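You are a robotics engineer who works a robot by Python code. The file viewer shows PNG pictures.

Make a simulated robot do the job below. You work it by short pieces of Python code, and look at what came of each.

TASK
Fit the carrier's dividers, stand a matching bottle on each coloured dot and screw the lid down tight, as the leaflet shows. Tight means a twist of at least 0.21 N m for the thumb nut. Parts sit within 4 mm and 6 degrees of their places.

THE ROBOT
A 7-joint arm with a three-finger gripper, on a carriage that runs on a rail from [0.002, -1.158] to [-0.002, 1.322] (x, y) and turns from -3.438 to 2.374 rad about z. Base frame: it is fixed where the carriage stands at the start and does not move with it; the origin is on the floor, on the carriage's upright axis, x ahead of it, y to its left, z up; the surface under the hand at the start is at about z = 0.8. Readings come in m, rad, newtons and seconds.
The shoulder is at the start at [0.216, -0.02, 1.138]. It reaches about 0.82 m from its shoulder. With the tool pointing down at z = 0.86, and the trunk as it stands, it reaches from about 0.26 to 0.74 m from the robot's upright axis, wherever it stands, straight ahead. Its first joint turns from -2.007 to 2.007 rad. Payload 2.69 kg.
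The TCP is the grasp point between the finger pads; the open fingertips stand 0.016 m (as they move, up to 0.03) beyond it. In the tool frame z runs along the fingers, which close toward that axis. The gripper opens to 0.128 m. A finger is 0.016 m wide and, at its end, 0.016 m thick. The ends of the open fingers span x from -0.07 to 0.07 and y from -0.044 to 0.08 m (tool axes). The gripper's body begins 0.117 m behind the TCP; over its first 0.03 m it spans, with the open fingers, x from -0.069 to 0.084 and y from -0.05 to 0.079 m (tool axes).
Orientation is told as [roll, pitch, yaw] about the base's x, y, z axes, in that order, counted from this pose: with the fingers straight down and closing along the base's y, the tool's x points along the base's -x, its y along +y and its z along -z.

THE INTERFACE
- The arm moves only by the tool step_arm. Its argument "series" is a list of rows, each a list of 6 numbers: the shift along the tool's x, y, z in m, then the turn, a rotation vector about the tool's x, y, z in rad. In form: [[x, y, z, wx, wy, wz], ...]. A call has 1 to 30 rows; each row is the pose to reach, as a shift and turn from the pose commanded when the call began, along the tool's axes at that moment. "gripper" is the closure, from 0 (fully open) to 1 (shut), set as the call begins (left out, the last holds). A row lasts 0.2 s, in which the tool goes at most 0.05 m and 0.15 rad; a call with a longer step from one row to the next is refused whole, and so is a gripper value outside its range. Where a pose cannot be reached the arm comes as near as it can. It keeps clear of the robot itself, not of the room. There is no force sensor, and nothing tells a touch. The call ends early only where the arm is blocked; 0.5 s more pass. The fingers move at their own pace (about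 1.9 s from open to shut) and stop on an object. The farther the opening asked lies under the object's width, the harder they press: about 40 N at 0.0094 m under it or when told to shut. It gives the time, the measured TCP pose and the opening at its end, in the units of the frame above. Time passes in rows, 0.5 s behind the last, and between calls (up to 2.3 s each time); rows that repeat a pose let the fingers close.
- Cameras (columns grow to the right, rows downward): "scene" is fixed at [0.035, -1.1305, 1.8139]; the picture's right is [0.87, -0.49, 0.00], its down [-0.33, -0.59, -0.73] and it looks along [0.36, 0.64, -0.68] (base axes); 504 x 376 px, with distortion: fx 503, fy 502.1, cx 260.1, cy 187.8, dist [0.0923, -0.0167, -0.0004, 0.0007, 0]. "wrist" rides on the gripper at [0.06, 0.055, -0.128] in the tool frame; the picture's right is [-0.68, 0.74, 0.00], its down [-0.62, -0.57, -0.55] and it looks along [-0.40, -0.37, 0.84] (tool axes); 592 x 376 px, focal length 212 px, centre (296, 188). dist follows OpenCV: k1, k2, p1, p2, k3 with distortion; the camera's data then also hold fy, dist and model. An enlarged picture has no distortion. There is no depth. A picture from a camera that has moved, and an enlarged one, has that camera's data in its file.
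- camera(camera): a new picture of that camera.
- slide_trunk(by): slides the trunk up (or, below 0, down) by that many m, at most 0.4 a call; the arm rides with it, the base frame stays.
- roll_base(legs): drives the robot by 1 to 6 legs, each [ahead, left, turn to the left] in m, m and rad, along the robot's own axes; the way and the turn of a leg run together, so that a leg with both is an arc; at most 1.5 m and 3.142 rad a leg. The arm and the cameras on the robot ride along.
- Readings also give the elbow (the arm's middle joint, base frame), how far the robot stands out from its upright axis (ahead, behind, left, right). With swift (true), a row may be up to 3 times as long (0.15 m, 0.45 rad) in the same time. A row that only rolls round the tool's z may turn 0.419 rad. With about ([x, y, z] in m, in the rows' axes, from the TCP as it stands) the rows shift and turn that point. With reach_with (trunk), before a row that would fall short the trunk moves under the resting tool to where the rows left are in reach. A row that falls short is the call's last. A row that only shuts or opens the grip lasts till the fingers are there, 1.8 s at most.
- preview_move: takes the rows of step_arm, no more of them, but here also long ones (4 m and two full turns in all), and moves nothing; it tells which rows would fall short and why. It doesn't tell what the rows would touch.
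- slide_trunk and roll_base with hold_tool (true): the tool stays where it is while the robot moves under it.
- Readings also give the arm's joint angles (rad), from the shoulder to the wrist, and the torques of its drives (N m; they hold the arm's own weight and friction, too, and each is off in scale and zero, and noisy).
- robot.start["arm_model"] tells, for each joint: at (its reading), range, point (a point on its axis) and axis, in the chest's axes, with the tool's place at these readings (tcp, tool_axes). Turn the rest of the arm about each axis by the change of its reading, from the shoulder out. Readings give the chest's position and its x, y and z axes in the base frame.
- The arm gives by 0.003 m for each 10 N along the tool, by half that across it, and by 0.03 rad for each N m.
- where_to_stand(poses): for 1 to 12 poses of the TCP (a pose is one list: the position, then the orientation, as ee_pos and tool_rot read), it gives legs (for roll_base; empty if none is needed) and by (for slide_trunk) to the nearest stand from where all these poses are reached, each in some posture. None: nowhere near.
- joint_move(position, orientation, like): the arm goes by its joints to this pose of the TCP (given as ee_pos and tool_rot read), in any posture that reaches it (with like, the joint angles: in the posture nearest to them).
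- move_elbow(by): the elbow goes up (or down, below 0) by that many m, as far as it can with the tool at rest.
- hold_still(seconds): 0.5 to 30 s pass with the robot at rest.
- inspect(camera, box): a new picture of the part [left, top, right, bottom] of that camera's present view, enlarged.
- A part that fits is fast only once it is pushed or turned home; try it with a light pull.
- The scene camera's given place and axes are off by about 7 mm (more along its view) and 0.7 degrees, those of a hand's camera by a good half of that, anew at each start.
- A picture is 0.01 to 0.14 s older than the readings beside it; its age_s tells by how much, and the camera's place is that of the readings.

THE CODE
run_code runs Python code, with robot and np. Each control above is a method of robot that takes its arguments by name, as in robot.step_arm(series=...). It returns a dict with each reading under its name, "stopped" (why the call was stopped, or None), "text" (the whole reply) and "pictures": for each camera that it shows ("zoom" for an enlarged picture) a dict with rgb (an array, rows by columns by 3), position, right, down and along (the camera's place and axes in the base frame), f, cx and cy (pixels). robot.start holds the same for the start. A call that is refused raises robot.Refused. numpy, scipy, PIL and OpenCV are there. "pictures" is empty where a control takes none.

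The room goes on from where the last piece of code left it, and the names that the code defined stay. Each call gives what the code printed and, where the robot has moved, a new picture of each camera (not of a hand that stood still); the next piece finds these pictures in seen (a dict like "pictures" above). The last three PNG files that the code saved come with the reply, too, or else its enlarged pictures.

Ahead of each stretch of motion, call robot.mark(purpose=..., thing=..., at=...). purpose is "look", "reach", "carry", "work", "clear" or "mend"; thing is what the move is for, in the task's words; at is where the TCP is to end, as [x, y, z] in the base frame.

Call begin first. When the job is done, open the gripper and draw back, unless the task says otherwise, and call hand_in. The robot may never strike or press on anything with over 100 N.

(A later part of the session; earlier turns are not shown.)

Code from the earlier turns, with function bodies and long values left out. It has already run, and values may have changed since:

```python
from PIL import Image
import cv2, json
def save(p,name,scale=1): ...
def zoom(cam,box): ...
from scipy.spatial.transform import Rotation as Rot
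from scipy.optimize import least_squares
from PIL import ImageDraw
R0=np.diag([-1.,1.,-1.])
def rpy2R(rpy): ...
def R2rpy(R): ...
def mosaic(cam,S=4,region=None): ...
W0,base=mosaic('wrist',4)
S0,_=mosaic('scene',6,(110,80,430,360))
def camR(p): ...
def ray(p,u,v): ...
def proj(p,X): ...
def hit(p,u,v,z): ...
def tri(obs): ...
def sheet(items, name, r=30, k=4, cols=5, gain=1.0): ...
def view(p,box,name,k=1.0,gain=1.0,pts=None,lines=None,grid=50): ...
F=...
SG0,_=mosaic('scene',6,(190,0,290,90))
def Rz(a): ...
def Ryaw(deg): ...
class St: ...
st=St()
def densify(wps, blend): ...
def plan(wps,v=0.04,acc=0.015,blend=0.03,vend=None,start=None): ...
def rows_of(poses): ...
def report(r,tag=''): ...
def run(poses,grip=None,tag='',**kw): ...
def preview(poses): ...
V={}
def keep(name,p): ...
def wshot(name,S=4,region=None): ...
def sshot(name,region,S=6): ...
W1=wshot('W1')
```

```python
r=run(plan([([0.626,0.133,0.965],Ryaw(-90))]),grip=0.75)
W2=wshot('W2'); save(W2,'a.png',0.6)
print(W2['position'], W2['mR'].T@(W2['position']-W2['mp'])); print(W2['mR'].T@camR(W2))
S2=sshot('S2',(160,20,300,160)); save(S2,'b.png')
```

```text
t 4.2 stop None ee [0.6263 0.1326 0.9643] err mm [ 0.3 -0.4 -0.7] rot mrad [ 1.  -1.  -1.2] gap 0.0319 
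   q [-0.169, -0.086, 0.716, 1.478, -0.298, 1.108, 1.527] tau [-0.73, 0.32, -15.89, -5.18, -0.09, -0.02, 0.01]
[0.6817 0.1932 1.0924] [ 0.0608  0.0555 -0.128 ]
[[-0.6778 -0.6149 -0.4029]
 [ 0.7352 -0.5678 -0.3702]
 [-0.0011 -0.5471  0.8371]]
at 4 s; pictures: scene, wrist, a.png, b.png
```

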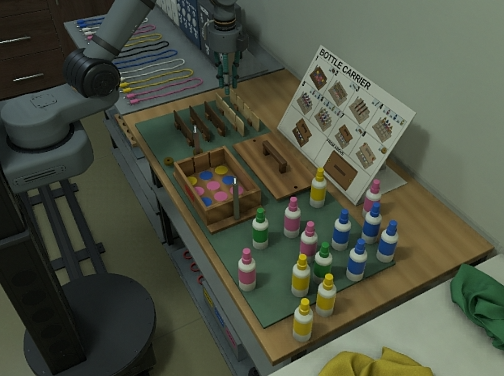

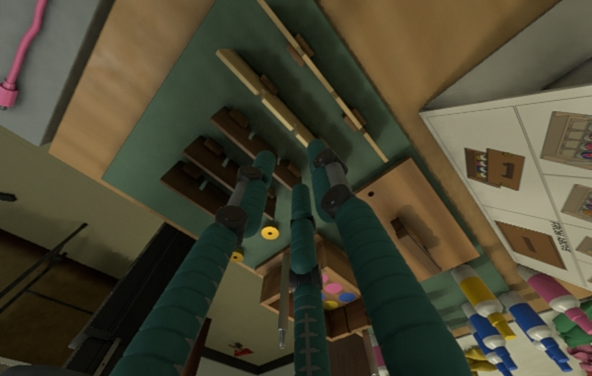

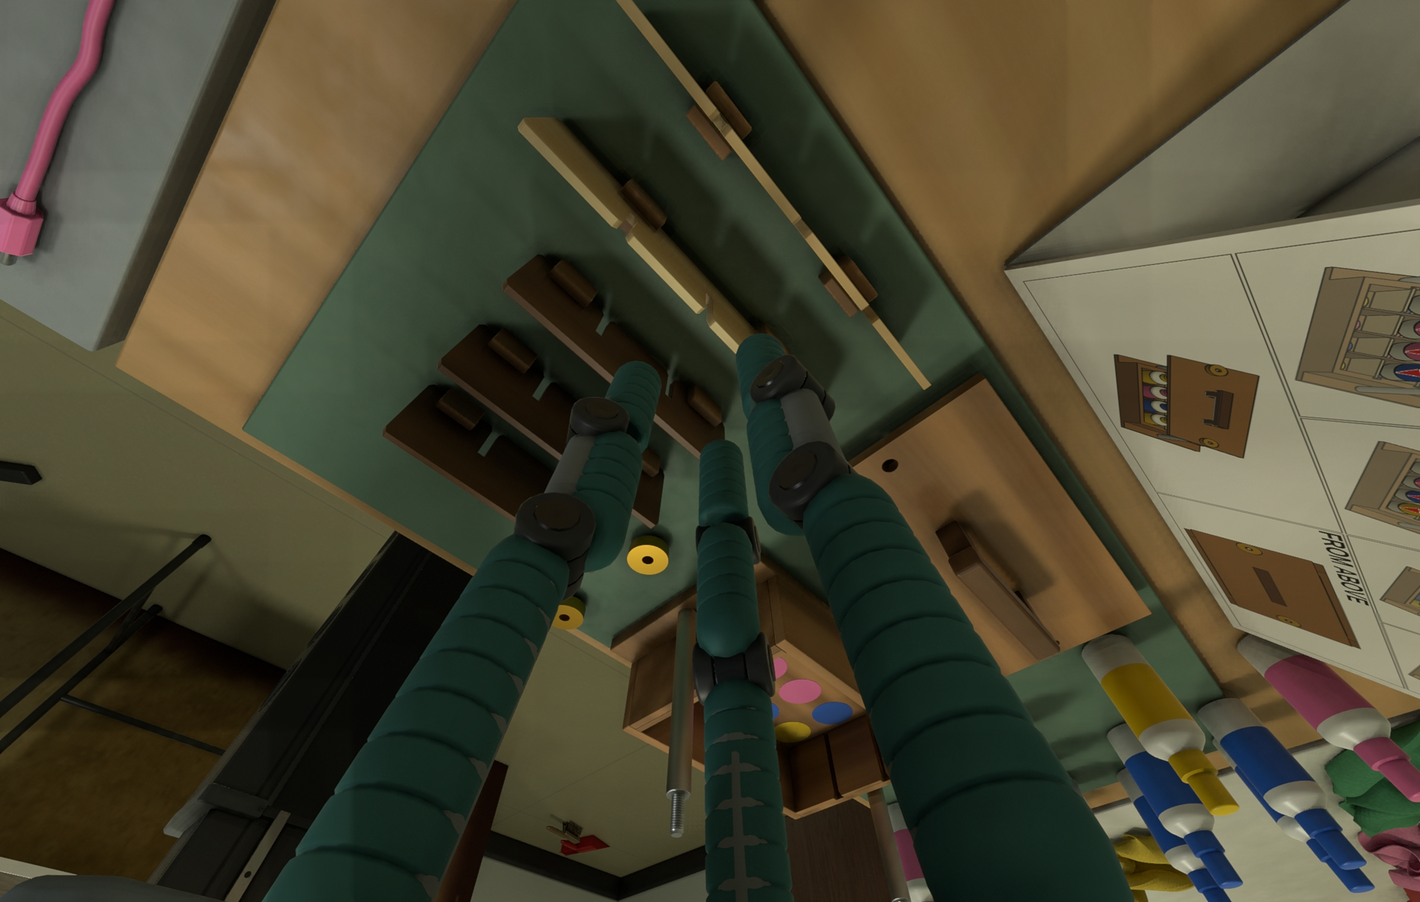

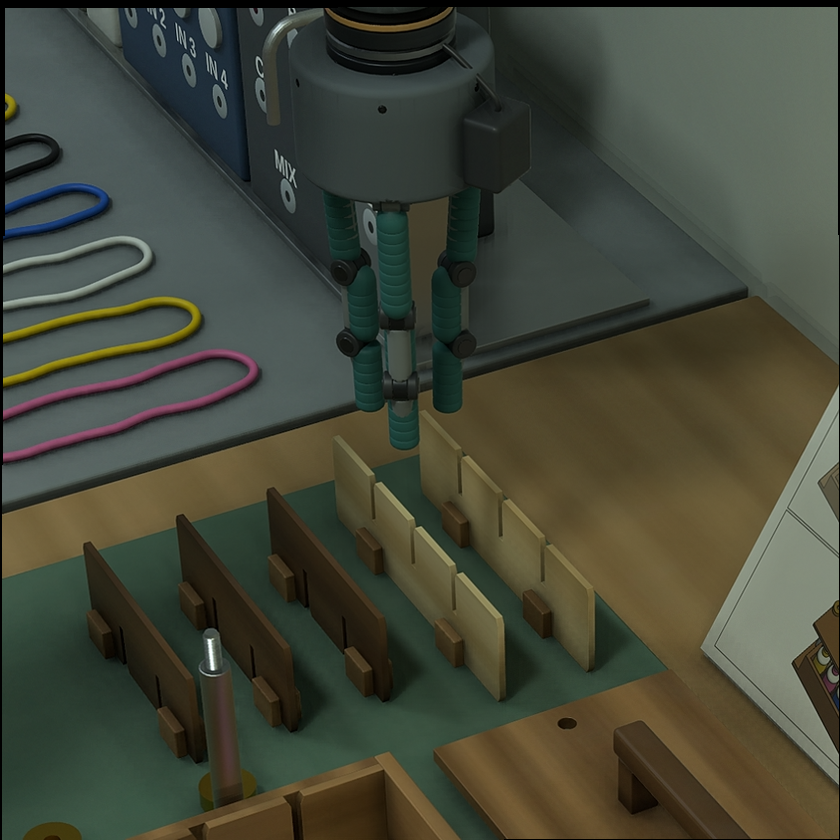

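```python
from scipy.ndimage import map_coordinates, gaussian_filter1d
def samp(p,U):
    U=np.asarray(U); im=p['rgb']
    return np.stack([map_coordinates(im[...,c],[U[...,1]-0.5,U[...,0]-0.5],order=1,output=np.float32,mode='nearest') for c in range(3)],-1)
def blob(p,u,v,rmax,mode='chroma',thr=None,rmin=2):
    # radial edge search + RANSAC ellipse
    for it in range(2):
        ang=np.linspace(0,2*np.pi,72,endpoint=False); rr=np.arange(0,rmax,0.25)
        U=np.stack([u+np.outer(np.cos(ang),rr),v+np.outer(np.sin(ang),rr)],-1); C=samp(p,U)
        if mode=='chroma': C=C/(C.sum(-1,keepdims=True)+5)*255
        c0=np.median(C[:,:8].reshape(-1,3),0); D=gaussian_filter1d(np.linalg.norm(C-c0,axis=-1),2,axis=1)
        T=thr or 0.35*np.median(D.max(1)); pts=[]
        for i in range(len(ang)):
            j=np.argmax((D[i]>T)&(rr>rmin))
            if j==0: continue
            g=np.gradient(D[i]); lo=max(0,j-8); k=lo+np.argmax(g[lo:j+12]); w=g[max(0,k-5):k+6].clip(0)**2
            r_=(rr[max(0,k-5):k+6]*w).sum()/w.sum(); pts.append([u+r_*np.cos(ang[i]),v+r_*np.sin(ang[i])])
        pts=np.array(pts,np.float32); best=None; rs=np.random.RandomState(0)
        def dist(e):
            (x,y),(a,b),t=e; t=np.radians(t); d=pts-[x,y]; q=np.stack([d@[np.cos(t),np.sin(t)]/(a/2+1e-6),d@[-np.sin(t),np.cos(t)]/(b/2+1e-6)],1); n=np.linalg.norm(q,axis=1)
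            return np.abs(n-1)/n*np.linalg.norm(d,axis=1)
        for _ in range(200):
            e=cv2.fitEllipse(pts[rs.choice(len(pts),6,replace=False)]); s=(dist(e)<0.6)
            if best is None or s.sum()>best.sum(): best=s
        e=cv2.fitEllipse(pts[best]); u,v=e[0]
    return u,v,best.mean(),e
OBS={}  # (view,point)->(u,v)
seeds={
'W0':dict(hole1=(692,344,'h'),hole2=(522,498,'h'),nutB=(560,123,'h'),d11=(411,263,'d'),d12=(380,305,'d'),d13=(353,345,'d'),d01=(348,218,'d'),d02=(321,260,'d'),d03=(295,303,'d'),d21=(466,308,'d')),
'W1':dict(nutA=(382,337,'h'),nutB=(514,343,'h'),hole1=(748,405,'h'),d12=(531,549,'d'),d13=(538,584,'d'),d03=(489,583,'d')),
'W2':dict(nutB=(648,560,'h'),nutA=(565,617,'h'),hole1=(890,465,'h'),d12=(800,691,'d'),d13=(832,713,'d'),d03=(793,732,'d')),
'S0':dict(hole1=(520,218,'h'),hole2=(669,385,'h'),nutA=(211,289,'h'),d11=(372,380,'d'),d12=(399,418,'d'),d10=(346,343,'d'),d20=(401,324,'d'),d21=(425,359,'d')),
}
items=[]
for vn,d in seeds.items():
    for k,(u,v,m) in d.items():
        a=blob(V[vn],u/.6,v/.6,22 if m=='h' else 65,'rgb' if m=='h' else 'chroma')
        OBS[vn,k]=a[:2]; items.append((V[vn],a[0],a[1],f'{vn} {k} {a[2]:.2f}'))
sheet(items,'a.png',r=50,k=2,cols=6)
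man={
'W0':dict(stud1=(360,195),stud2=(187,474),lidA=(643,270),lidB=(455,466),lidC=(757,389),lidD=(568,542),baseA=(385,53),baseB=(579,243),matB=(1059,150),lfA=(813,383),lfD=(550,595)),
'W1':dict(lidA=(657,386),lidB=(664,620),lidD=(798,622),baseA=(398,402),baseB=(601,405),lfD=(825,666)),
'W2':dict(stud1=(676,833),lidC=(985,378),lidD=(1151,615),matA=(244,429),lfA=(1005,268),baseA=(612,647),tabA=(118,366)),
'S0':dict(stud1=(306,164),stud2=(450,350),lidA=(441,235),lidB=(602,429),matA=(93,159),lfA=(601,177),lfD=(884,450),tabA=(48,129)),
}
items=[(V[vn],round(u/.6),round(v/.6),f'{vn} {k}') for vn,d in man.items() for k,(u,v) in d.items()]
sheet(items,'b.png',r=20,k=5,cols=7,gain=1.3)
```

```text
at 4 s; pictures: a.png, b.png
```

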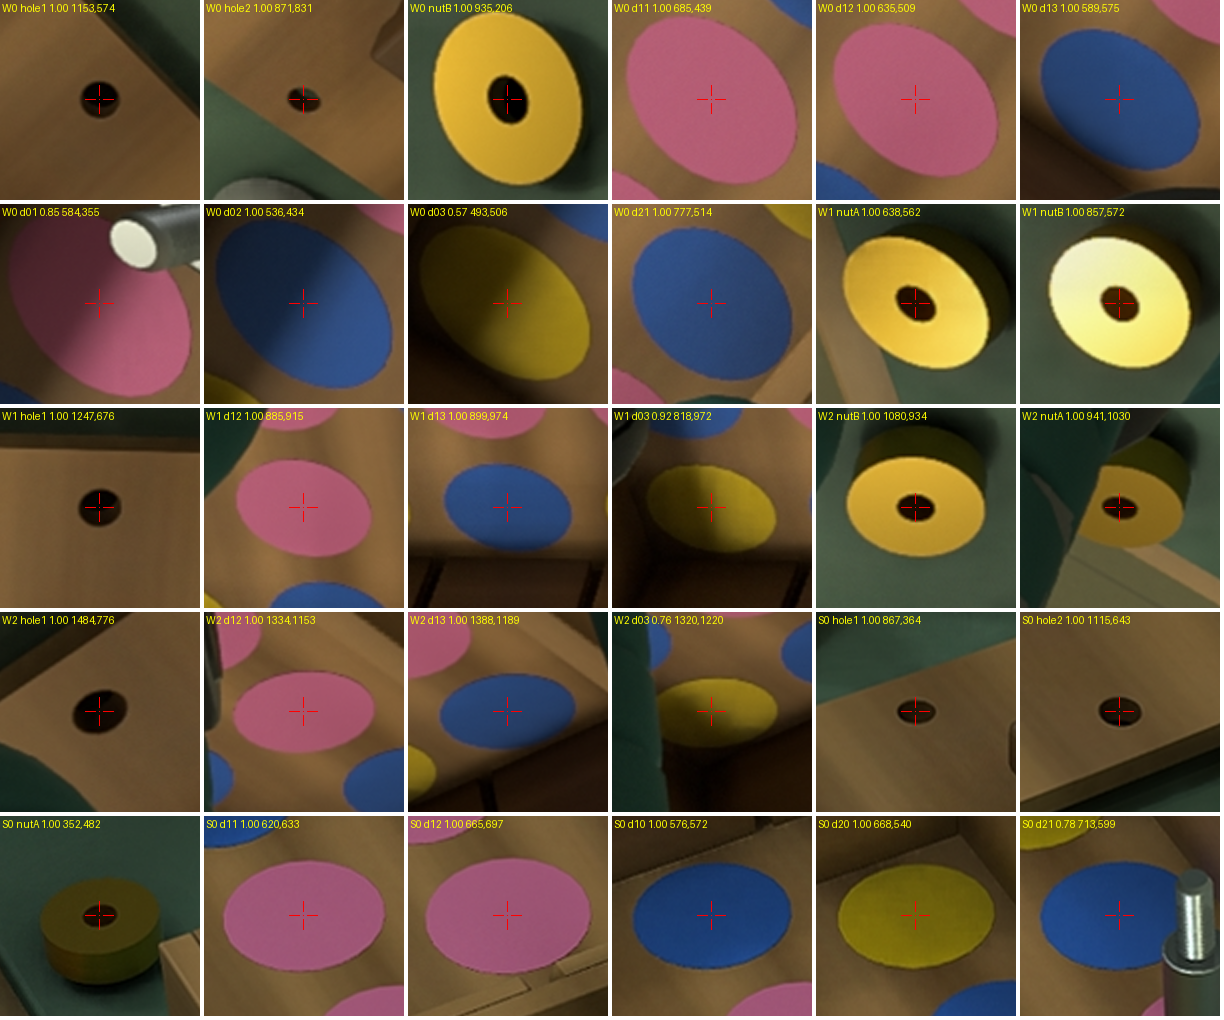

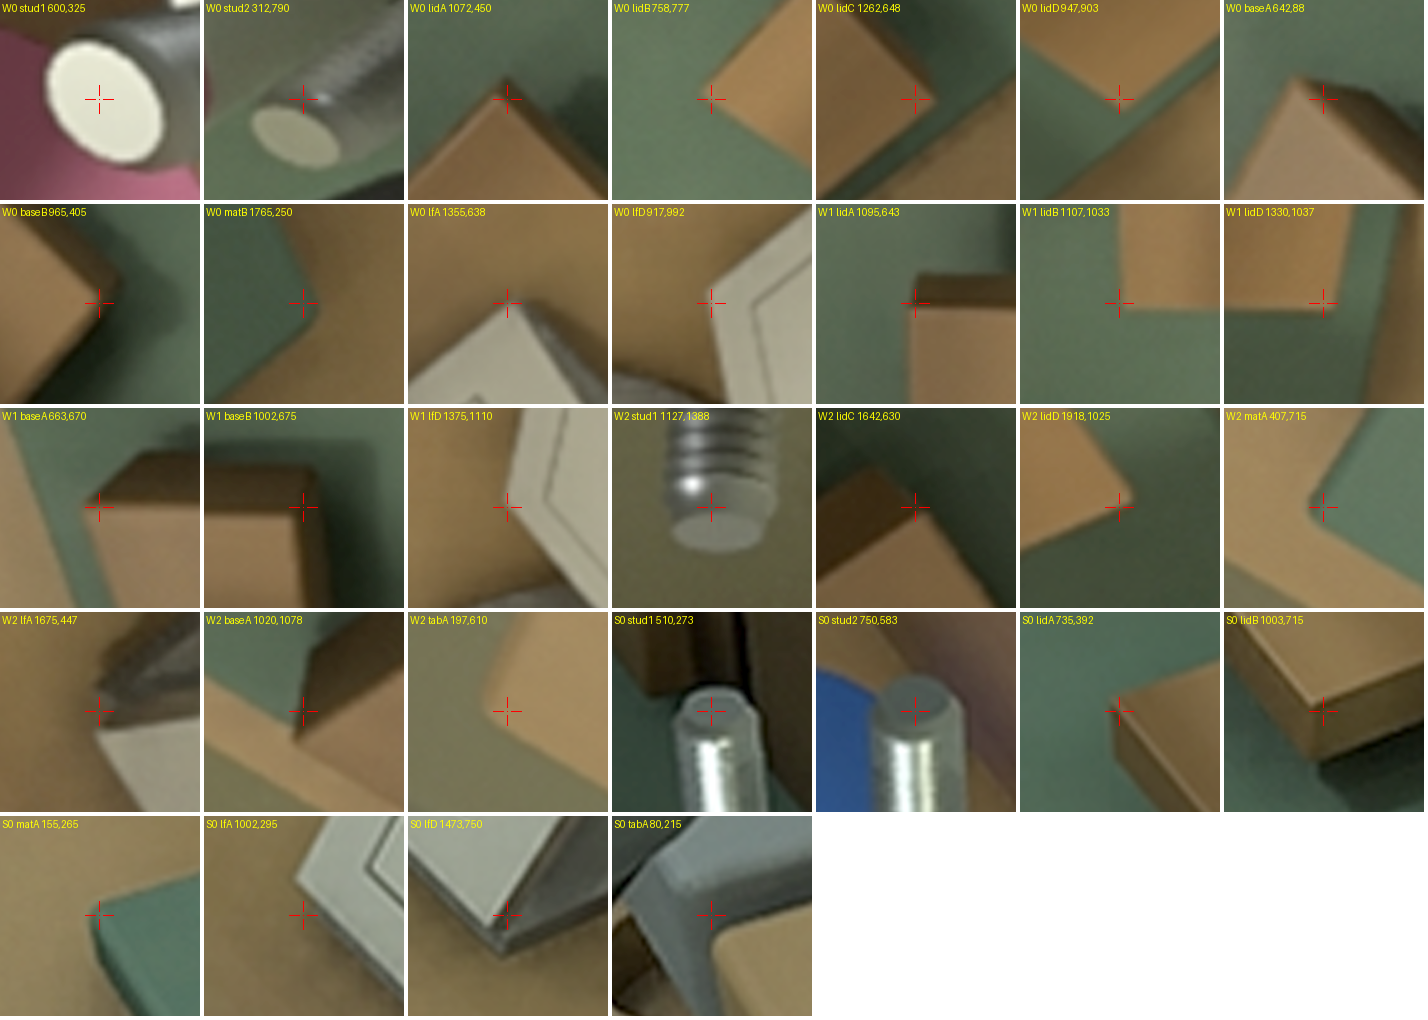

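```python
def cblob(p,u,v,rmax,mode,**k):
    u,v,q,e=blob(p,u,v,rmax,mode,**k)
    (x,y),(a,b),t=e; t=np.radians(t); s=np.linspace(0,2*np.pi,40,endpoint=False)
    U=np.stack([x+a/2*np.cos(s)*np.cos(t)-b/2*np.sin(s)*np.sin(t),y+a/2*np.cos(s)*np.sin(t)+b/2*np.sin(s)*np.cos(t)],1)
    P=np.array([hit(p,*w,0.83) for w in U]); e2=cv2.fitEllipse((P[:,:2]*1000).astype(np.float32))
    c=proj(p,[e2[0][0]/1000,e2[0][1]/1000,0.83]); return c[0],c[1],q,e2[1]
for vn,d in seeds.items():
    for k,(u,v,m) in d.items():
        a=cblob(V[vn],u/.6,v/.6,22 if m=='h' else 65,'rgb' if m=='h' else 'chroma'); OBS[vn,k]=a[:2]
        if k in('hole1','nutB','d12'): print(vn,k,a[3])
man={'W0':dict(stud1=(601.1,325.5),stud2=(310.5,797.3),lidA=(1070.7,448.5),lidB=(755.5,775.9),lidC=(1265.3,648.9),lidD=(947.5,905.5),baseA=(636.1,83.5),baseB=(965.9,404.1),lfA=(1356.7,637.1),lfD=(916.3,989.3)),
'W1':dict(lidA=(1093.7,643.7),lidB=(1107.9,1034.3),lidD=(1332.3,1038.5),baseA=(659.7,669.5),baseB=(999.9,676.7),lfD=(1374.1,1109.1)),
'W2':dict(stud1=(1128.1,1392.7),lidC=(1643.1,630.7),lidD=(1921.1,1023.7),lfA=(1674.1,450.9),baseA=(1017.9,1083.9)),
'S0':dict(stud1=(510.7,272.3),stud2=(750.3,580.9),lidA=(733.5,390.1),lidB=(1000.5,713.9),lfA=(1000.5,287.5),lfD=(1469.3,752.3))}
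for vn,d in man.items():
    for k,uv in d.items(): OBS[vn,k]=uv
def rv(w): return Rot.from_rotvec(w).as_matrix()
def orth(M): return Rot.from_matrix(M).as_matrix()
CAL=dict(w=np.zeros(6),s=np.zeros(6),dv={},X={})
def nominal():
    ws=[p for p in V.values() if p['cam']=='wrist']
    for p in V.values():
        if 'p0' not in p: p['p0']=p['position'].copy(); p['R0']=orth(camR(p))
    CAL['t']=np.mean([p['mR'].T@(p['p0']-p['mp']) for p in ws],0); CAL['R']=Rot.from_matrix([p['mR'].T@p['R0'] for p in ws]).mean().as_matrix()
    for p in ws:
        Rc=p['R0']@CAL['R'].T; R=Rot.from_matrix([Rc,p['mR']]).mean().as_matrix()
        p['eR']=R; p['ep']=0.5*(p['mp']+p['p0']-Rc@CAL['t'])
def setcam(p,w,s,dv):
    if p['cam']=='wrist':
        R=rv(dv[3:])@p['eR']; t=p['ep']+dv[:3]; p['TR']=R; p['Tp']=t
        C=R@rv(w[3:])@CAL['R']; p['position']=t+R@(CAL['t']+w[:3])
    else:
        C=rv(s[3:])@p['R0']; p['position']=p['p0']+s[:3]
    p['right'],p['down'],p['along']=C.T
def applycal():
    nominal()
    for n,p in V.items(): setcam(p,CAL['w'],CAL['s'],CAL['dv'].get(n,np.zeros(6)))
EXTRA=[]
def BA(verbose=True):
    applycal()
    from collections import Counter
    cnt=Counter(k for _,k in OBS); ob=[(vn,k,np.array(uv)) for (vn,k),uv in OBS.items() if cnt[k]>1]
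    names=sorted({k for _,k,_ in ob}); vs=sorted({vn for vn,_,_ in ob if V[vn]['cam']=='wrist'}); allv=sorted({vn for vn,_,_ in ob})
    X0=[tri([(V[vn],*uv) for vn,kk,uv in ob if kk==k])[0] for k in names]
    x0=np.r_[CAL['w'],CAL['s'],np.zeros(6*len(vs)),np.ravel(X0)]
    byv={vn:(np.array([names.index(k) for v_,k,_ in ob if v_==vn]),np.array([uv for v_,k,uv in ob if v_==vn])) for vn in allv}
    def unpack(x): return x[:6],x[6:12],{vn:x[12+6*i:18+6*i] for i,vn in enumerate(vs)},x[12+6*len(vs):].reshape(-1,3)
    def res(x):
        w,s,dv,X=unpack(x); r=[]
        for vn in allv:
            setcam(V[vn],w,s,dv.get(vn,np.zeros(6))); e=((proj(V[vn],X[byv[vn][0]])-byv[vn][1])/0.6).ravel(); r.append(np.sign(e)*np.sqrt(2*4*(np.sqrt(1+e*e/4)-1)))
        r+= [w/np.r_[[.003]*3,[.005]*3], s/np.r_[[.007]*3,[.01]*3]]
        for vn in vs: r.append(dv[vn]/np.r_[[.0004]*3,[.001]*3])
        XD=dict(zip(names,X))
        for fn in EXTRA: r.append(np.atleast_1d(fn(XD,w,s)))
        return np.concatenate(r)
    o=least_squares(res,x0,x_scale=0.001); w,s,dv,X=unpack(o.x)
    CAL.update(w=w,s=s,dv=dv,X=dict(zip(names,X))); applycal()
    sd=np.sqrt(np.diag(np.linalg.inv(o.jac.T@o.jac)))
    print('cost',round(o.cost,1),'n',len(o.fun)-len(o.x),'\nw',w*1000,'\n sd',sd[:6]*1000,'\ns',s*1000,'\n sd',sd[6:12]*1000)
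    if verbose:
        for vn in vs: print(vn,np.round(dv[vn]*1000,1))
        for i,k in enumerate(names): print(k,X[i],np.round(sd[12+6*len(vs)+3*i:][:3]*1000,1),[(vn,round(float(np.linalg.norm(proj(V[vn],X[i])-uv)),1)) for vn,kk,uv in ob if kk==k])
def flat(keys):
    def f(X,w,s):
        z=np.array([X[k][2] for k in keys if k in X]); return (z-z.mean())/0.0002
    return f
EXTRA=[flat(['hole1','hole2','lidA','lidB','lidC','lidD']),flat([f'd{i}{j}' for i in range(3) for j in range(4)]+['baseA','baseB']),flat(['stud1','stud2']),flat(['nutA','nutB']),flat(['lfA','lfD'])]
BA()
```

```text
W0 hole1 (9.833158493041992, 9.859641075134277)
W0 nutB (8.150717735290527, 8.291471481323242)
W0 d12 (38.243553161621094, 38.65988540649414)
W1 nutB (8.076498985290527, 8.170154571533203)
W1 hole1 (9.797553062438965, 9.97292423248291)
W1 d12 (38.172569274902344, 38.56764602661133)
W2 nutB (7.892063617706299, 8.050708770751953)
W2 hole1 (10.009522438049316, 10.096588134765625)
W2 d12 (37.81779098510742, 38.4974365234375)
S0 hole1 (10.217450141906738, 10.602953910827637)
S0 d12 (39.113983154296875, 39.89558410644531)
cost 13.7 n 68 
w [-0.7759  1.6792  0.2261  4.1835 -2.3258  7.2266] 
 sd [0.6566 0.6419 2.8126 1.0695 1.1401 3.4117] 
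s [ 8.2815 -5.1796  0.9588 -7.9972  2.3051  8.7601] 
 sd [4.5561 4.53   4.0962 1.4214 1.9032 3.4274]
W0 [-0.2  0.3 -0.2  0.7 -0.2 -1.3]
W1 [ 0.1 -0.5  0.2 -0.8  0.   0.7]
W2 [0.  0.3 0.  0.6 0.3 0.3]
baseA [ 0.3581 -0.0294  0.8214] [1.2 1.2 3.2] [('W0', 0.5), ('W1', 0.3), ('W2', 0.9)]
baseB [ 0.5216 -0.0279  0.8215] [0.8 0.8 3.2] [('W0', 0.0), ('W1', 0.0)]
d03 [ 0.3908 -0.2392  0.8215] [1.5 1.5 3.2] [('W0', 0.5), ('W1', 0.4), ('W2', 0.4)]
d11 [ 0.4401 -0.1389  0.8215] [1.1 1.1 3.2] [('W0', 0.1), ('S0', 0.2)]
d12 [ 0.4402 -0.1891  0.8215] [1.3 1.2 3.2] [('W0', 0.1), ('W1', 0.1), ('W2', 0.1), ('S0', 0.1)]
d13 [ 0.4405 -0.2393  0.8215] [1.4 1.4 3.2] [('W0', 0.0), ('W1', 0.1), ('W2', 0.1)]
d21 [ 0.4901 -0.1387  0.8215] [1.1 1.  3.2] [('W0', 0.1), ('S0', 0.1)]
hole1 [ 0.6399 -0.0199  0.8291] [0.6 0.6 3.3] [('W0', 0.2), ('W1', 0.1), ('W2', 0.1), ('S0', 0.3)]
hole2 [ 0.641  -0.2664  0.829 ] [1.3 1.3 3.3] [('W0', 0.1), ('S0', 0.1)]
lfA [0.7518 0.0313 0.8059] [0.6 0.7 3.4] [('W0', 0.4), ('W2', 0.2), ('S0', 0.3)]
lfD [ 0.7616 -0.39    0.8059] [1.7 1.8 3.4] [('W0', 0.4), ('W1', 0.3), ('S0', 0.1)]
lidA [ 0.5682 -0.0051  0.8289] [0.6 0.6 3.3] [('W0', 0.5), ('W1', 0.1), ('S0', 0.6)]
lidB [ 0.569  -0.282   0.8291] [1.3 1.3 3.3] [('W0', 0.2), ('W1', 0.5), ('S0', 0.4)]
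lidC [ 0.7119 -0.0048  0.829 ] [0.6 0.6 3.3] [('W0', 0.5), ('W2', 0.4)]
lidD [ 0.7132 -0.2818  0.829 ] [1.3 1.4 3.3] [('W0', 0.1), ('W1', 0.5), ('W2', 0.3)]
nutA [0.3673 0.0261 0.8243] [1.1 1.1 3.2] [('W1', 0.1), ('W2', 0.1), ('S0', 0.1)]
nutB [0.4635 0.0245 0.8243] [0.8 0.8 3.2] [('W0', 0.1), ('W1', 0.2), ('W2', 0.1)]
stud1 [ 0.4397 -0.0407  0.9725] [0.9 0.9 3. ] [('W0', 0.1), ('W2', 0.2), ('S0', 0.1)]
stud2 [ 0.4407 -0.2875  0.9724] [1.5 1.5 3. ] [('W0', 0.2), ('S0', 0.2)]
at 4 s; pictures: none, as the robot has not moved
```

```python
def circ(c,r,R=np.eye(3),n=40):
    s=np.linspace(0,2*np.pi,n); return np.asarray(c)+np.stack([r*np.cos(s),r*np.sin(s),0*s],1)@R.T
def tipz(gap): 
    R=gap/2+0.008; return 0.03-(0.07-np.sqrt(0.07**2-(R-0.03)**2))
def cyl_lines(p,c0,c1,r):
    c0=np.array(c0);c1=np.array(c1); a=(c1-c0)/np.linalg.norm(c1-c0); d=p['position']-c0; d-=a*(d@a); D=np.linalg.norm(d); d/=D; n=np.cross(a,d)
    cs=r/D; sn=np.sqrt(1-cs*cs)
    return [[c0+r*(cs*d+s*sn*n),c1+r*(cs*d+s*sn*n)] for s in(1,-1)]
def finger_lines(p,Tp,TR,gap,zt=None):
    L=[];R=gap/2+0.008; zt=zt or tipz(gap)
    for a in np.radians([90,210,330]):
        c=np.array([R*np.cos(a),R*np.sin(a),zt]); c0=Tp+TR@c; c1=Tp+TR@(c-[0,0,0.03])
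        L+= [circ(c0,0.008,TR)]+cyl_lines(p,c0,c1,0.008)
    return L
def side(names,out):
    ims=[Image.open(n).convert('RGB') for n in names]; o=Image.new('RGB',(sum(i.width for i in ims),max(i.height for i in ims))); x=0
    for i in ims: o.paste(i,(x,0)); x+=i.width
    o.save(out)
view(W0,(650,330,1700,1100),'a.png',1.2,gain=1.5,lines=finger_lines(W0,W0['Tp'],W0['TR'],0.128))
view(W2,(950,520,1400,900),'t1.png',1.8,gain=1.5,lines=finger_lines(W2,W2['Tp'],W2['TR'],0.032))
view(S2,(320,300,500,470),'t2.png',4,gain=1.5,lines=finger_lines(S2,W2['Tp'],W2['TR'],0.032))
side(['t1.png','t2.png'],'b.png')
view(SG0,(80,200,420,450),'c.png',3,gain=1.5,lines=finger_lines(SG0,W0['Tp'],W0['TR'],0.128))
```

```text
at 4 s; pictures: t2.png, b.png, c.png
```

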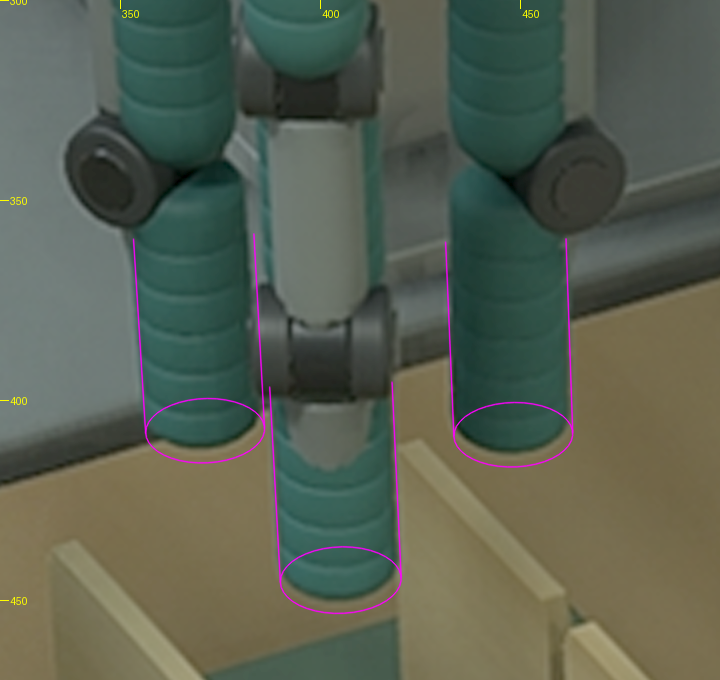

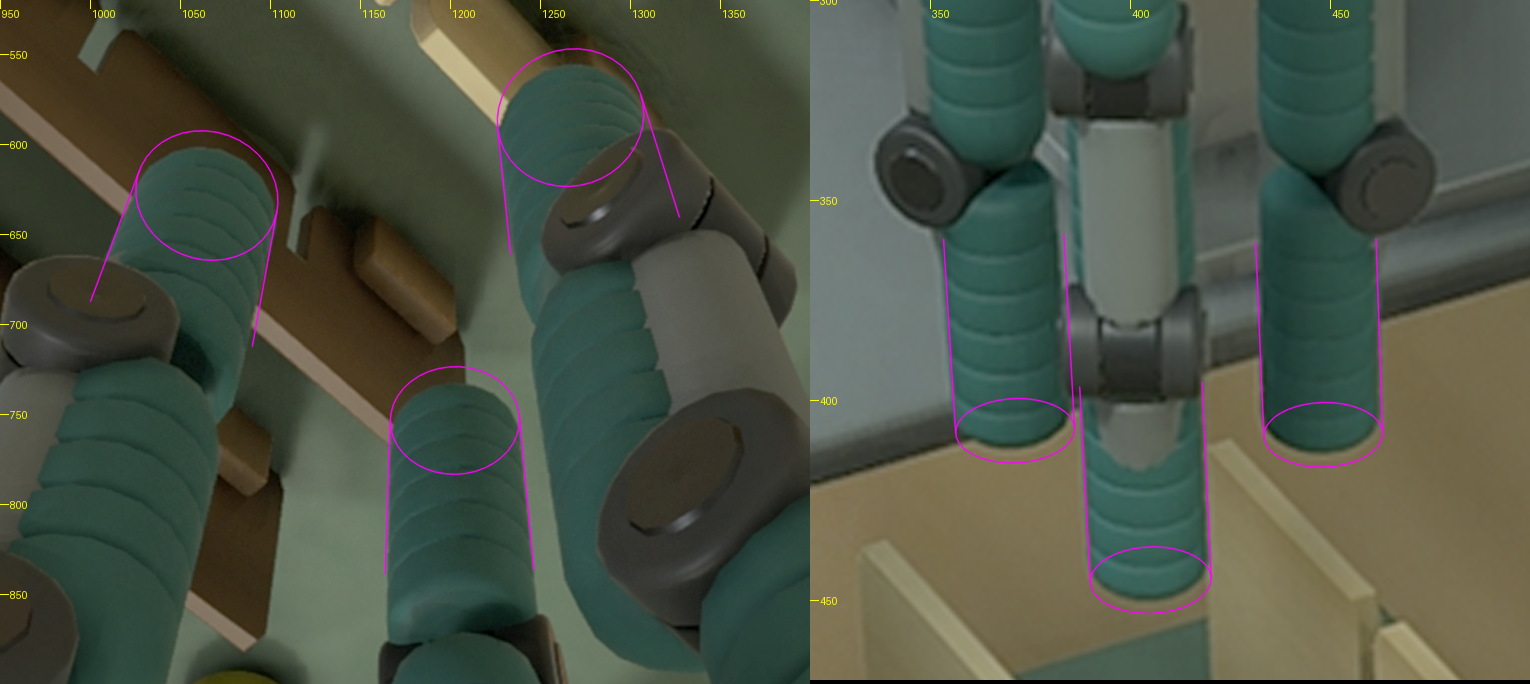

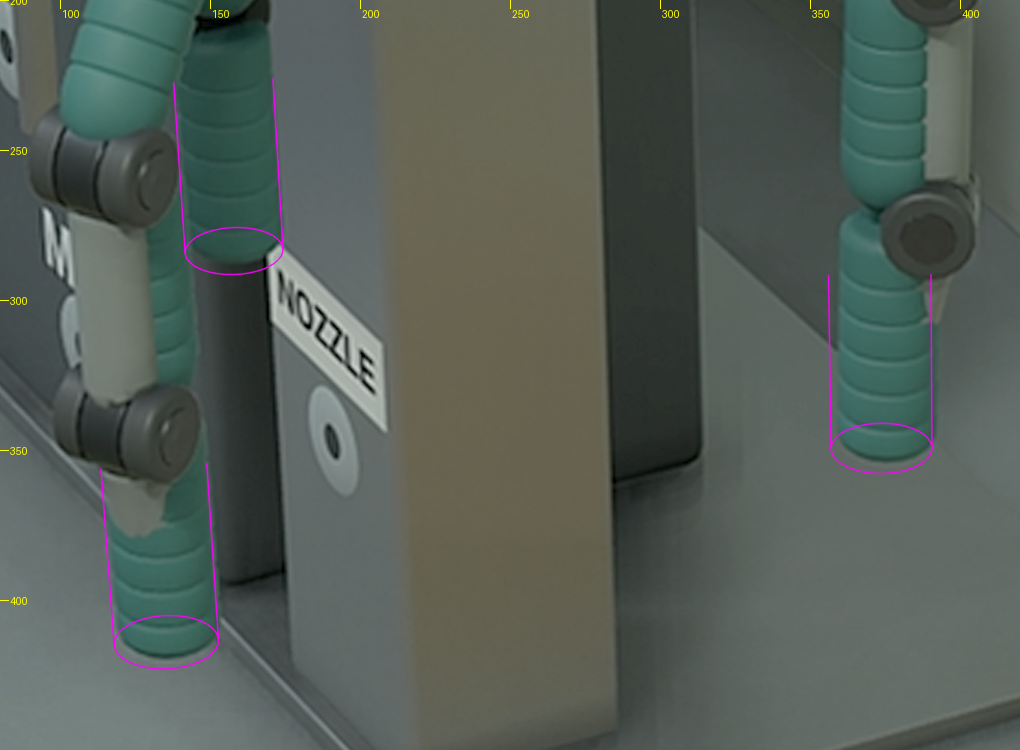

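```python
G={'L1a':[(S0,383,46),(W0,984,74),(W2,521,126)],'L1b':[(S0,481,152),(W0,735,304),(W1,742,355)],
'L2a':[(S0,434,31),(W0,1024,151)],'L2b':[(S0,535,138),(W0,781,354),(W2,926,387)],
'C3a':[(S0,343,78),(W0,892,33),(W1,650,17),(W2,505,286)],'C3b':[(S0,411,151),(W0,714,216),(W1,658,308)],
'C2a':[(S0,289,94),(W1,533,12),(W2,440,364)],'C2b':[(S0,353,170),(W0,656,148),(W1,570,305)],
'C1a':[(S0,233,110),(W1,417,8),(W2,385,431)],'C1b':[(W0,590,71),(W1,482,304)]}
for k,o in G.items():
    X,e=tri([(p,u/.6,v/.6) for p,u,v in o]); print(k,X,np.round(np.array(e)*1000,1))
view(S0,(360,30,920,420),'a.png',2.6,gain=1.6)
view(W0,(1150,90,1750,620),'b.png',2.2,gain=1.4)
view(S0,(370,380,930,800),'c.png',2.6,gain=1.4)
```

```text
L1a [0.6286 0.2379 0.8648] [1.3 1.4 0.6]
L1b [0.63   0.0375 0.8669] [1.6 1.1 1. ]
L2a [0.6829 0.2374 0.8653] [1.3 1.3]
L2b [0.6848 0.0369 0.864 ] [0.9 0.3 0.7]
C3a [0.574  0.2081 0.8638] [0.5 0.8 0.6 0.5]
C3b [0.5753 0.0673 0.8682] [1.8 1.5 1.2]
C2a [0.5193 0.2082 0.8639] [0.7 0.6 0.1]
C2b [0.5202 0.0674 0.8673] [0.7 1.  1. ]
C1a [0.4643 0.208  0.8642] [0.3 0.5 0.3]
C1b [0.4655 0.0668 0.8671] [0.6 0.6]
at 4 s; pictures: a.png, b.png, c.png
```

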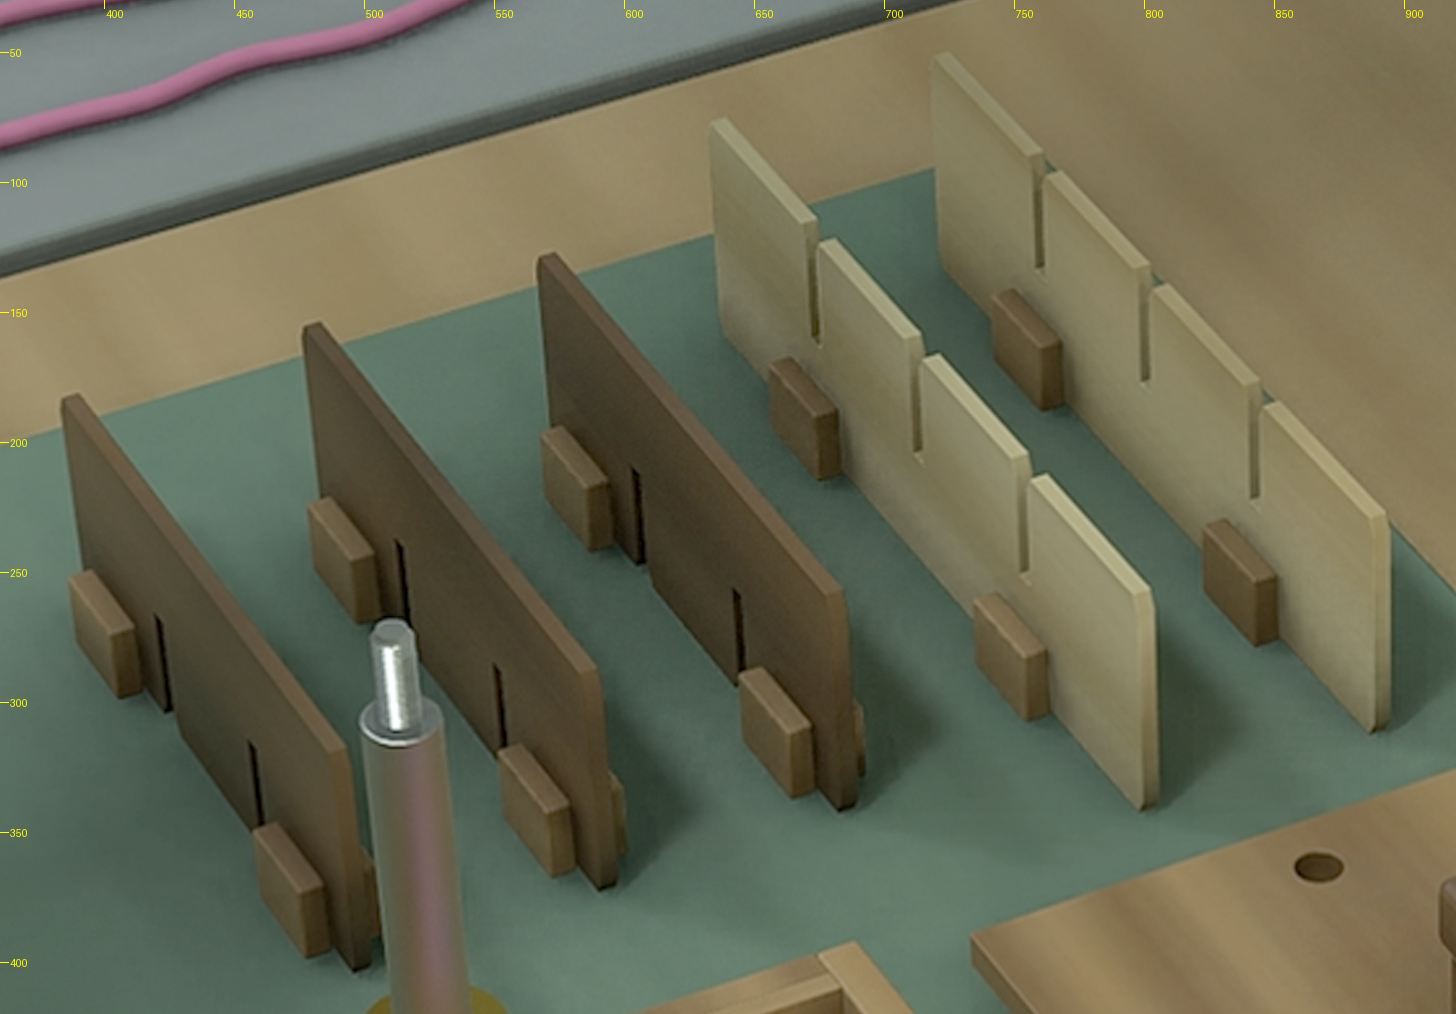

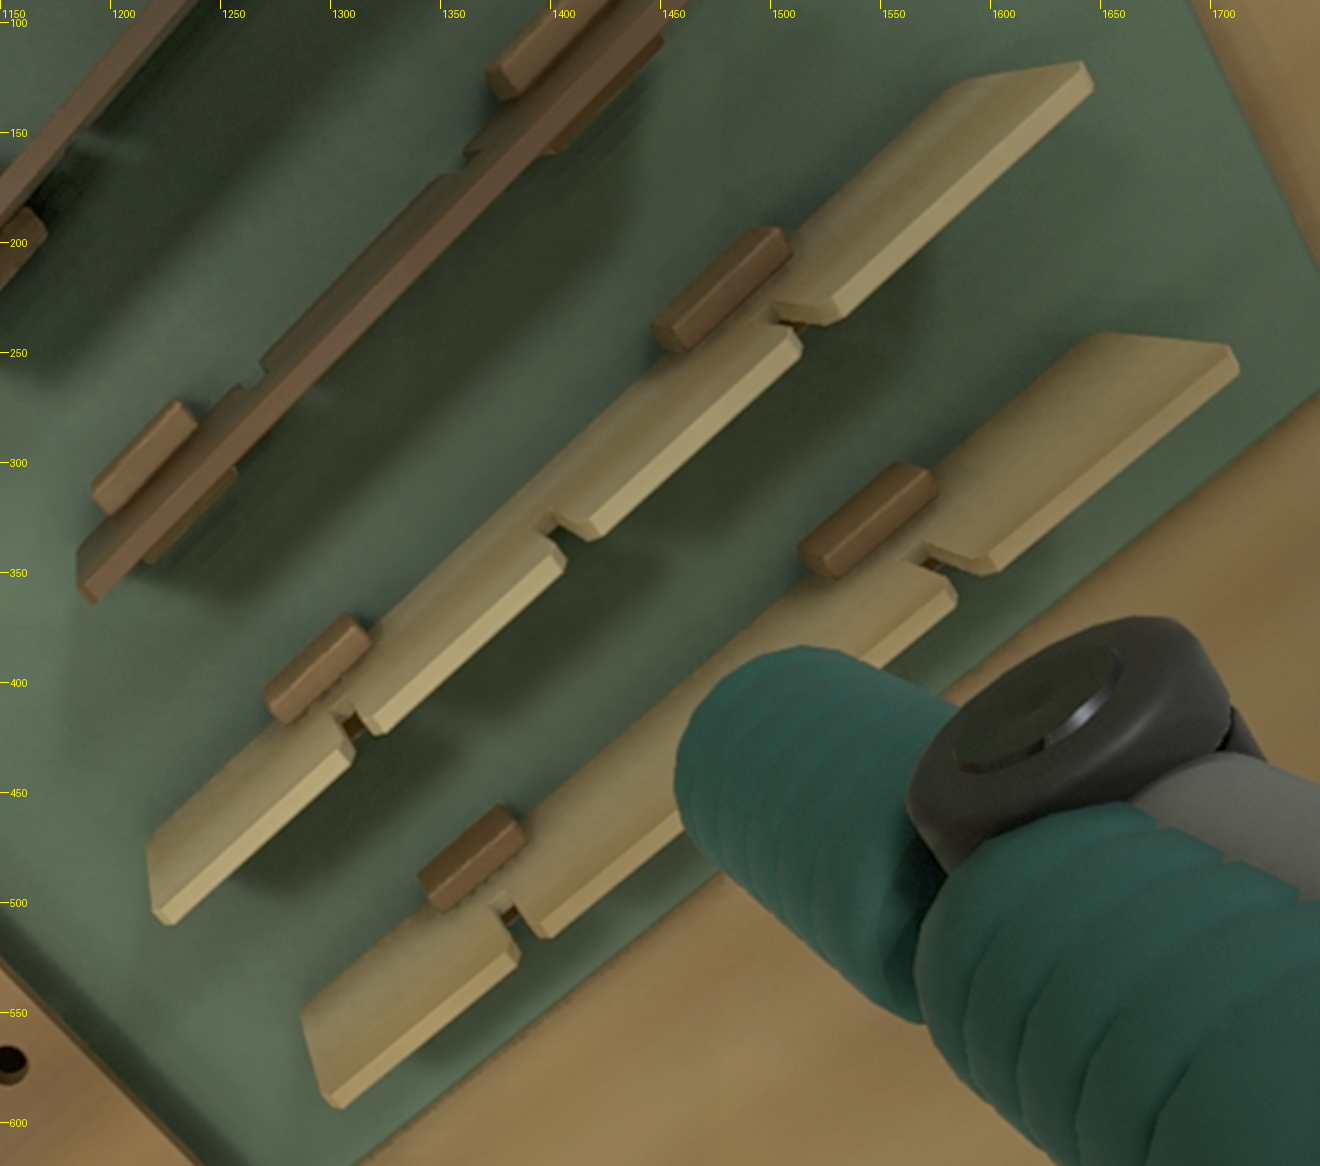

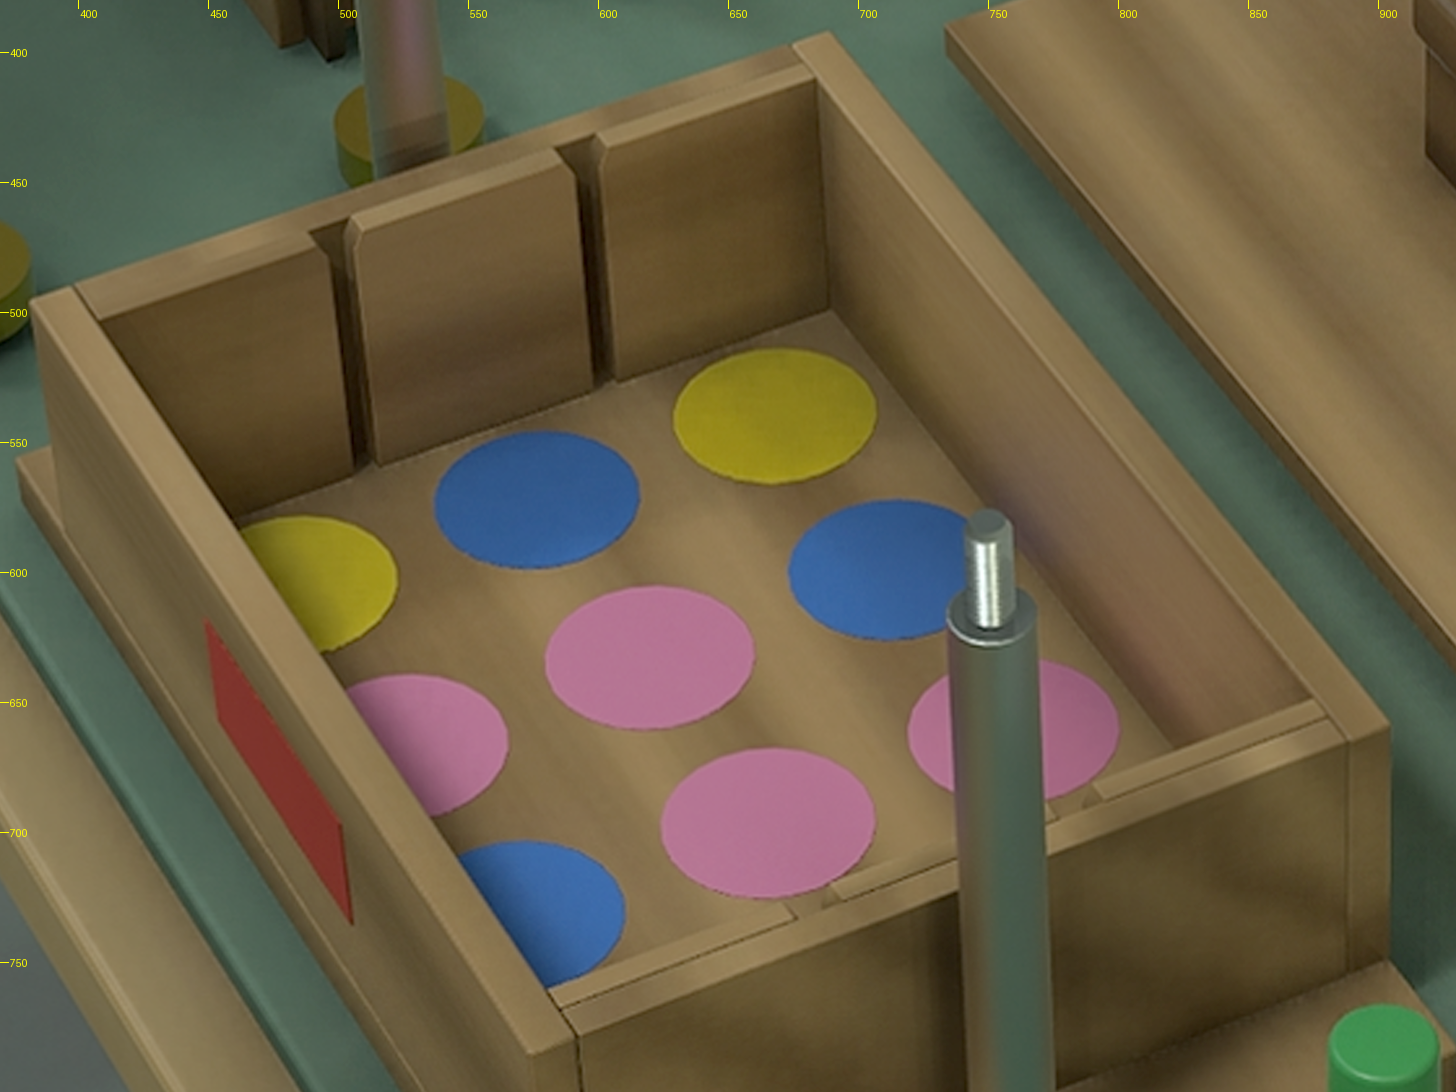

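```python
sa=lambda u,v:(S0,360+u/2.6,30+v/2.6); wb=lambda u,v:(W0,1150+u/2.2,90+v/2.2); sc=lambda u,v:(S0,370+u/2.6,380+v/2.6)
for k,o in dict(L1a=[sa(719,120),wb(1088.5,75)],L1b=[sa(1142,592),wb(161,918)],L2a=[sa(941,55),wb(1234,357)],L2b=[sa(1378,514),wb(332,1103)],C3b=[sa(833,592),wb(88,597)],
  s1=[sa(809,218),wb(836,310)],s1b=[sa(828,241),wb(792,337)]).items():
    X,e=tri(o); print(k,X,np.round(np.array(e)*1000,1))
def hitplane(p,u,v,P,n):
    d=ray(p,u,v); return p['position']+d*((np.array(P)-p['position'])@n)/(d@np.array(n,float))
print('L1 bottom',hitplane(*sa(1142,810),[0.628,0,0],[1,0,0]),'slot bottom',hitplane(*sa(1024,578),[0.628,0,0],[1,0,0]),'rack top',hitplane(*sa(1030,652),[0.621,0,0],[1,0,0]))
print('thick',hit(*wb(1083,62),0.866),hit(*wb(1094,88),0.866),hit(*sa(1134,595),0.866),hit(*sa(1150,590),0.866))
CC=np.array([0.4402,-0.1641,0.8215]); CY=0.004
loc=lambda X:np.round(Rz(-CY)@(X-CC)*1000,1)
print('floor',[loc(hit(*sc(*q),CC[2])) for q in[(353,474),(376,465),(593,389),(616,381),(831,309)]])
for z in (0.8745,0.8765,0.8785):
    print(z,[loc(hit(*sc(*q),z))[:2] for q in[(30,301),(829,32),(1389,724),(528,1053),(100,319),(815,79),(1312,701),(548,991),(307,231),(347,218),(553,147),(595,133)]])
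print('shoulder',hitplane(*sc(991,620),[0,-0.2875,0],[0,1,0]))
```

```text
L1a [0.6288 0.2384 0.8652] [0.3 0.3]
L1b [0.629  0.0361 0.866 ] [0.2 0.2]
L2a [0.6834 0.2387 0.8651] [0.5 0.5]
L2b [0.6842 0.0365 0.8663] [0.3 0.3]
C3b [0.5742 0.0662 0.8662] [0.4 0.4]
s1 [0.6286 0.191  0.8671] [0.1 0.1]
s1b [0.6284 0.1835 0.8654] [0.9 0.9]
L1 bottom [0.628  0.0361 0.8107] slot bottom [0.628  0.089  0.8365] rack top [0.621  0.0728 0.8302]
thick [0.6261 0.2383 0.866 ] [0.6305 0.238  0.866 ] [0.6274 0.036  0.866 ] [0.6311 0.036  0.866 ]
floor [array([-27.7,  99. ,   0. ]), array([-22.8,  99.2,   0. ]), array([22.6, 99.2,  0. ]), array([27.5, 99.2,  0. ]), array([73.2, 98.4,  0. ])]
0.8745 [array([-80.4, 114.9]), array([ 83.7, 115.1]), array([  83.8, -105.6]), array([ -80.5, -105.7]), array([-71.1, 103.9]), array([ 75. , 103.5]), array([ 74.9, -94. ]), array([-71.5, -94.1]), array([-27.7, 108.7]), array([-19.7, 108.6]), array([ 22.8, 109. ]), array([ 31.5, 109. ])]
0.8765 [array([-81.1, 112.6]), array([ 82.6, 112.8]), array([  82.8, -107.4]), array([ -81.2, -107.5]), array([-71.8, 101.6]), array([ 74. , 101.2]), array([ 73.9, -95.8]), array([-72.2, -95.9]), array([-28.5, 106.4]), array([-20.5, 106.3]), array([ 21.9, 106.7]), array([ 30.5, 106.7])]
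0.8785 [array([-81.8, 110.3]), array([ 81.6, 110.5]), array([  81.7, -109.2]), array([ -81.9, -109.3]), array([-72.5,  99.4]), array([73. , 98.9]), array([ 72.8, -97.7]), array([-72.9, -97.8]), array([-29.3, 104.2]), array([-21.3, 104. ]), array([ 21. , 104.4]), array([ 29.6, 104.4])]
shoulder [ 0.4404 -0.2875  0.9512]
at 4 s; pictures: none, as the robot has not moved
```

```python
robot.mark(purpose='reach',thing='first long divider',at=[0.6247,0.1373,0.869])
Rg=Ryaw(-89.8)
r=run(plan([([0.6247,0.1373,0.91],Rg),([0.6247,0.1373,0.869],Rg)],v=0.03,vend=0.007))
def grip(g,tag='grip'): return run([(st.p.copy(),st.R.copy())],grip=g,tag=tag)
r=grip(1.0)
W3=wshot('W3'); S3=sshot('S3',(190,60,280,150)); applycal()
view(W3,(600,0,1800,1100),'a.png',1.0,gain=1.3,lines=finger_lines(W3,W3['Tp'],W3['TR'],W3['gap']))
view(S3,(0,0,540,540),'b.png',2,gain=1.4)
```

```text
t 5.8 stop None ee [0.627  0.1366 0.8677] err mm [ 2.3 -0.7 -1.3] rot mrad [ 0.  -3.  -3.7] gap 0.0319 
   q [-0.183, -0.073, 0.915, 1.534, -0.209, 0.801, 1.62] tau [-0.79, 0.17, -16.58, -4.27, 0.13, -0.01, 0.02]
grip t 6.7 stop None ee [0.6265 0.1367 0.8678] err mm [ 1.8 -0.6 -1.2] rot mrad [ 0.  -3.  -3.7] gap 0.0063 
   q [-0.183, -0.073, 0.915, 1.538, -0.209, 0.799, 1.621] tau [-0.62, 0.04, -16.33, -4.58, 0.06, 0.05, -0.05]
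at 7 s; pictures: scene, wrist, a.png, b.png
```

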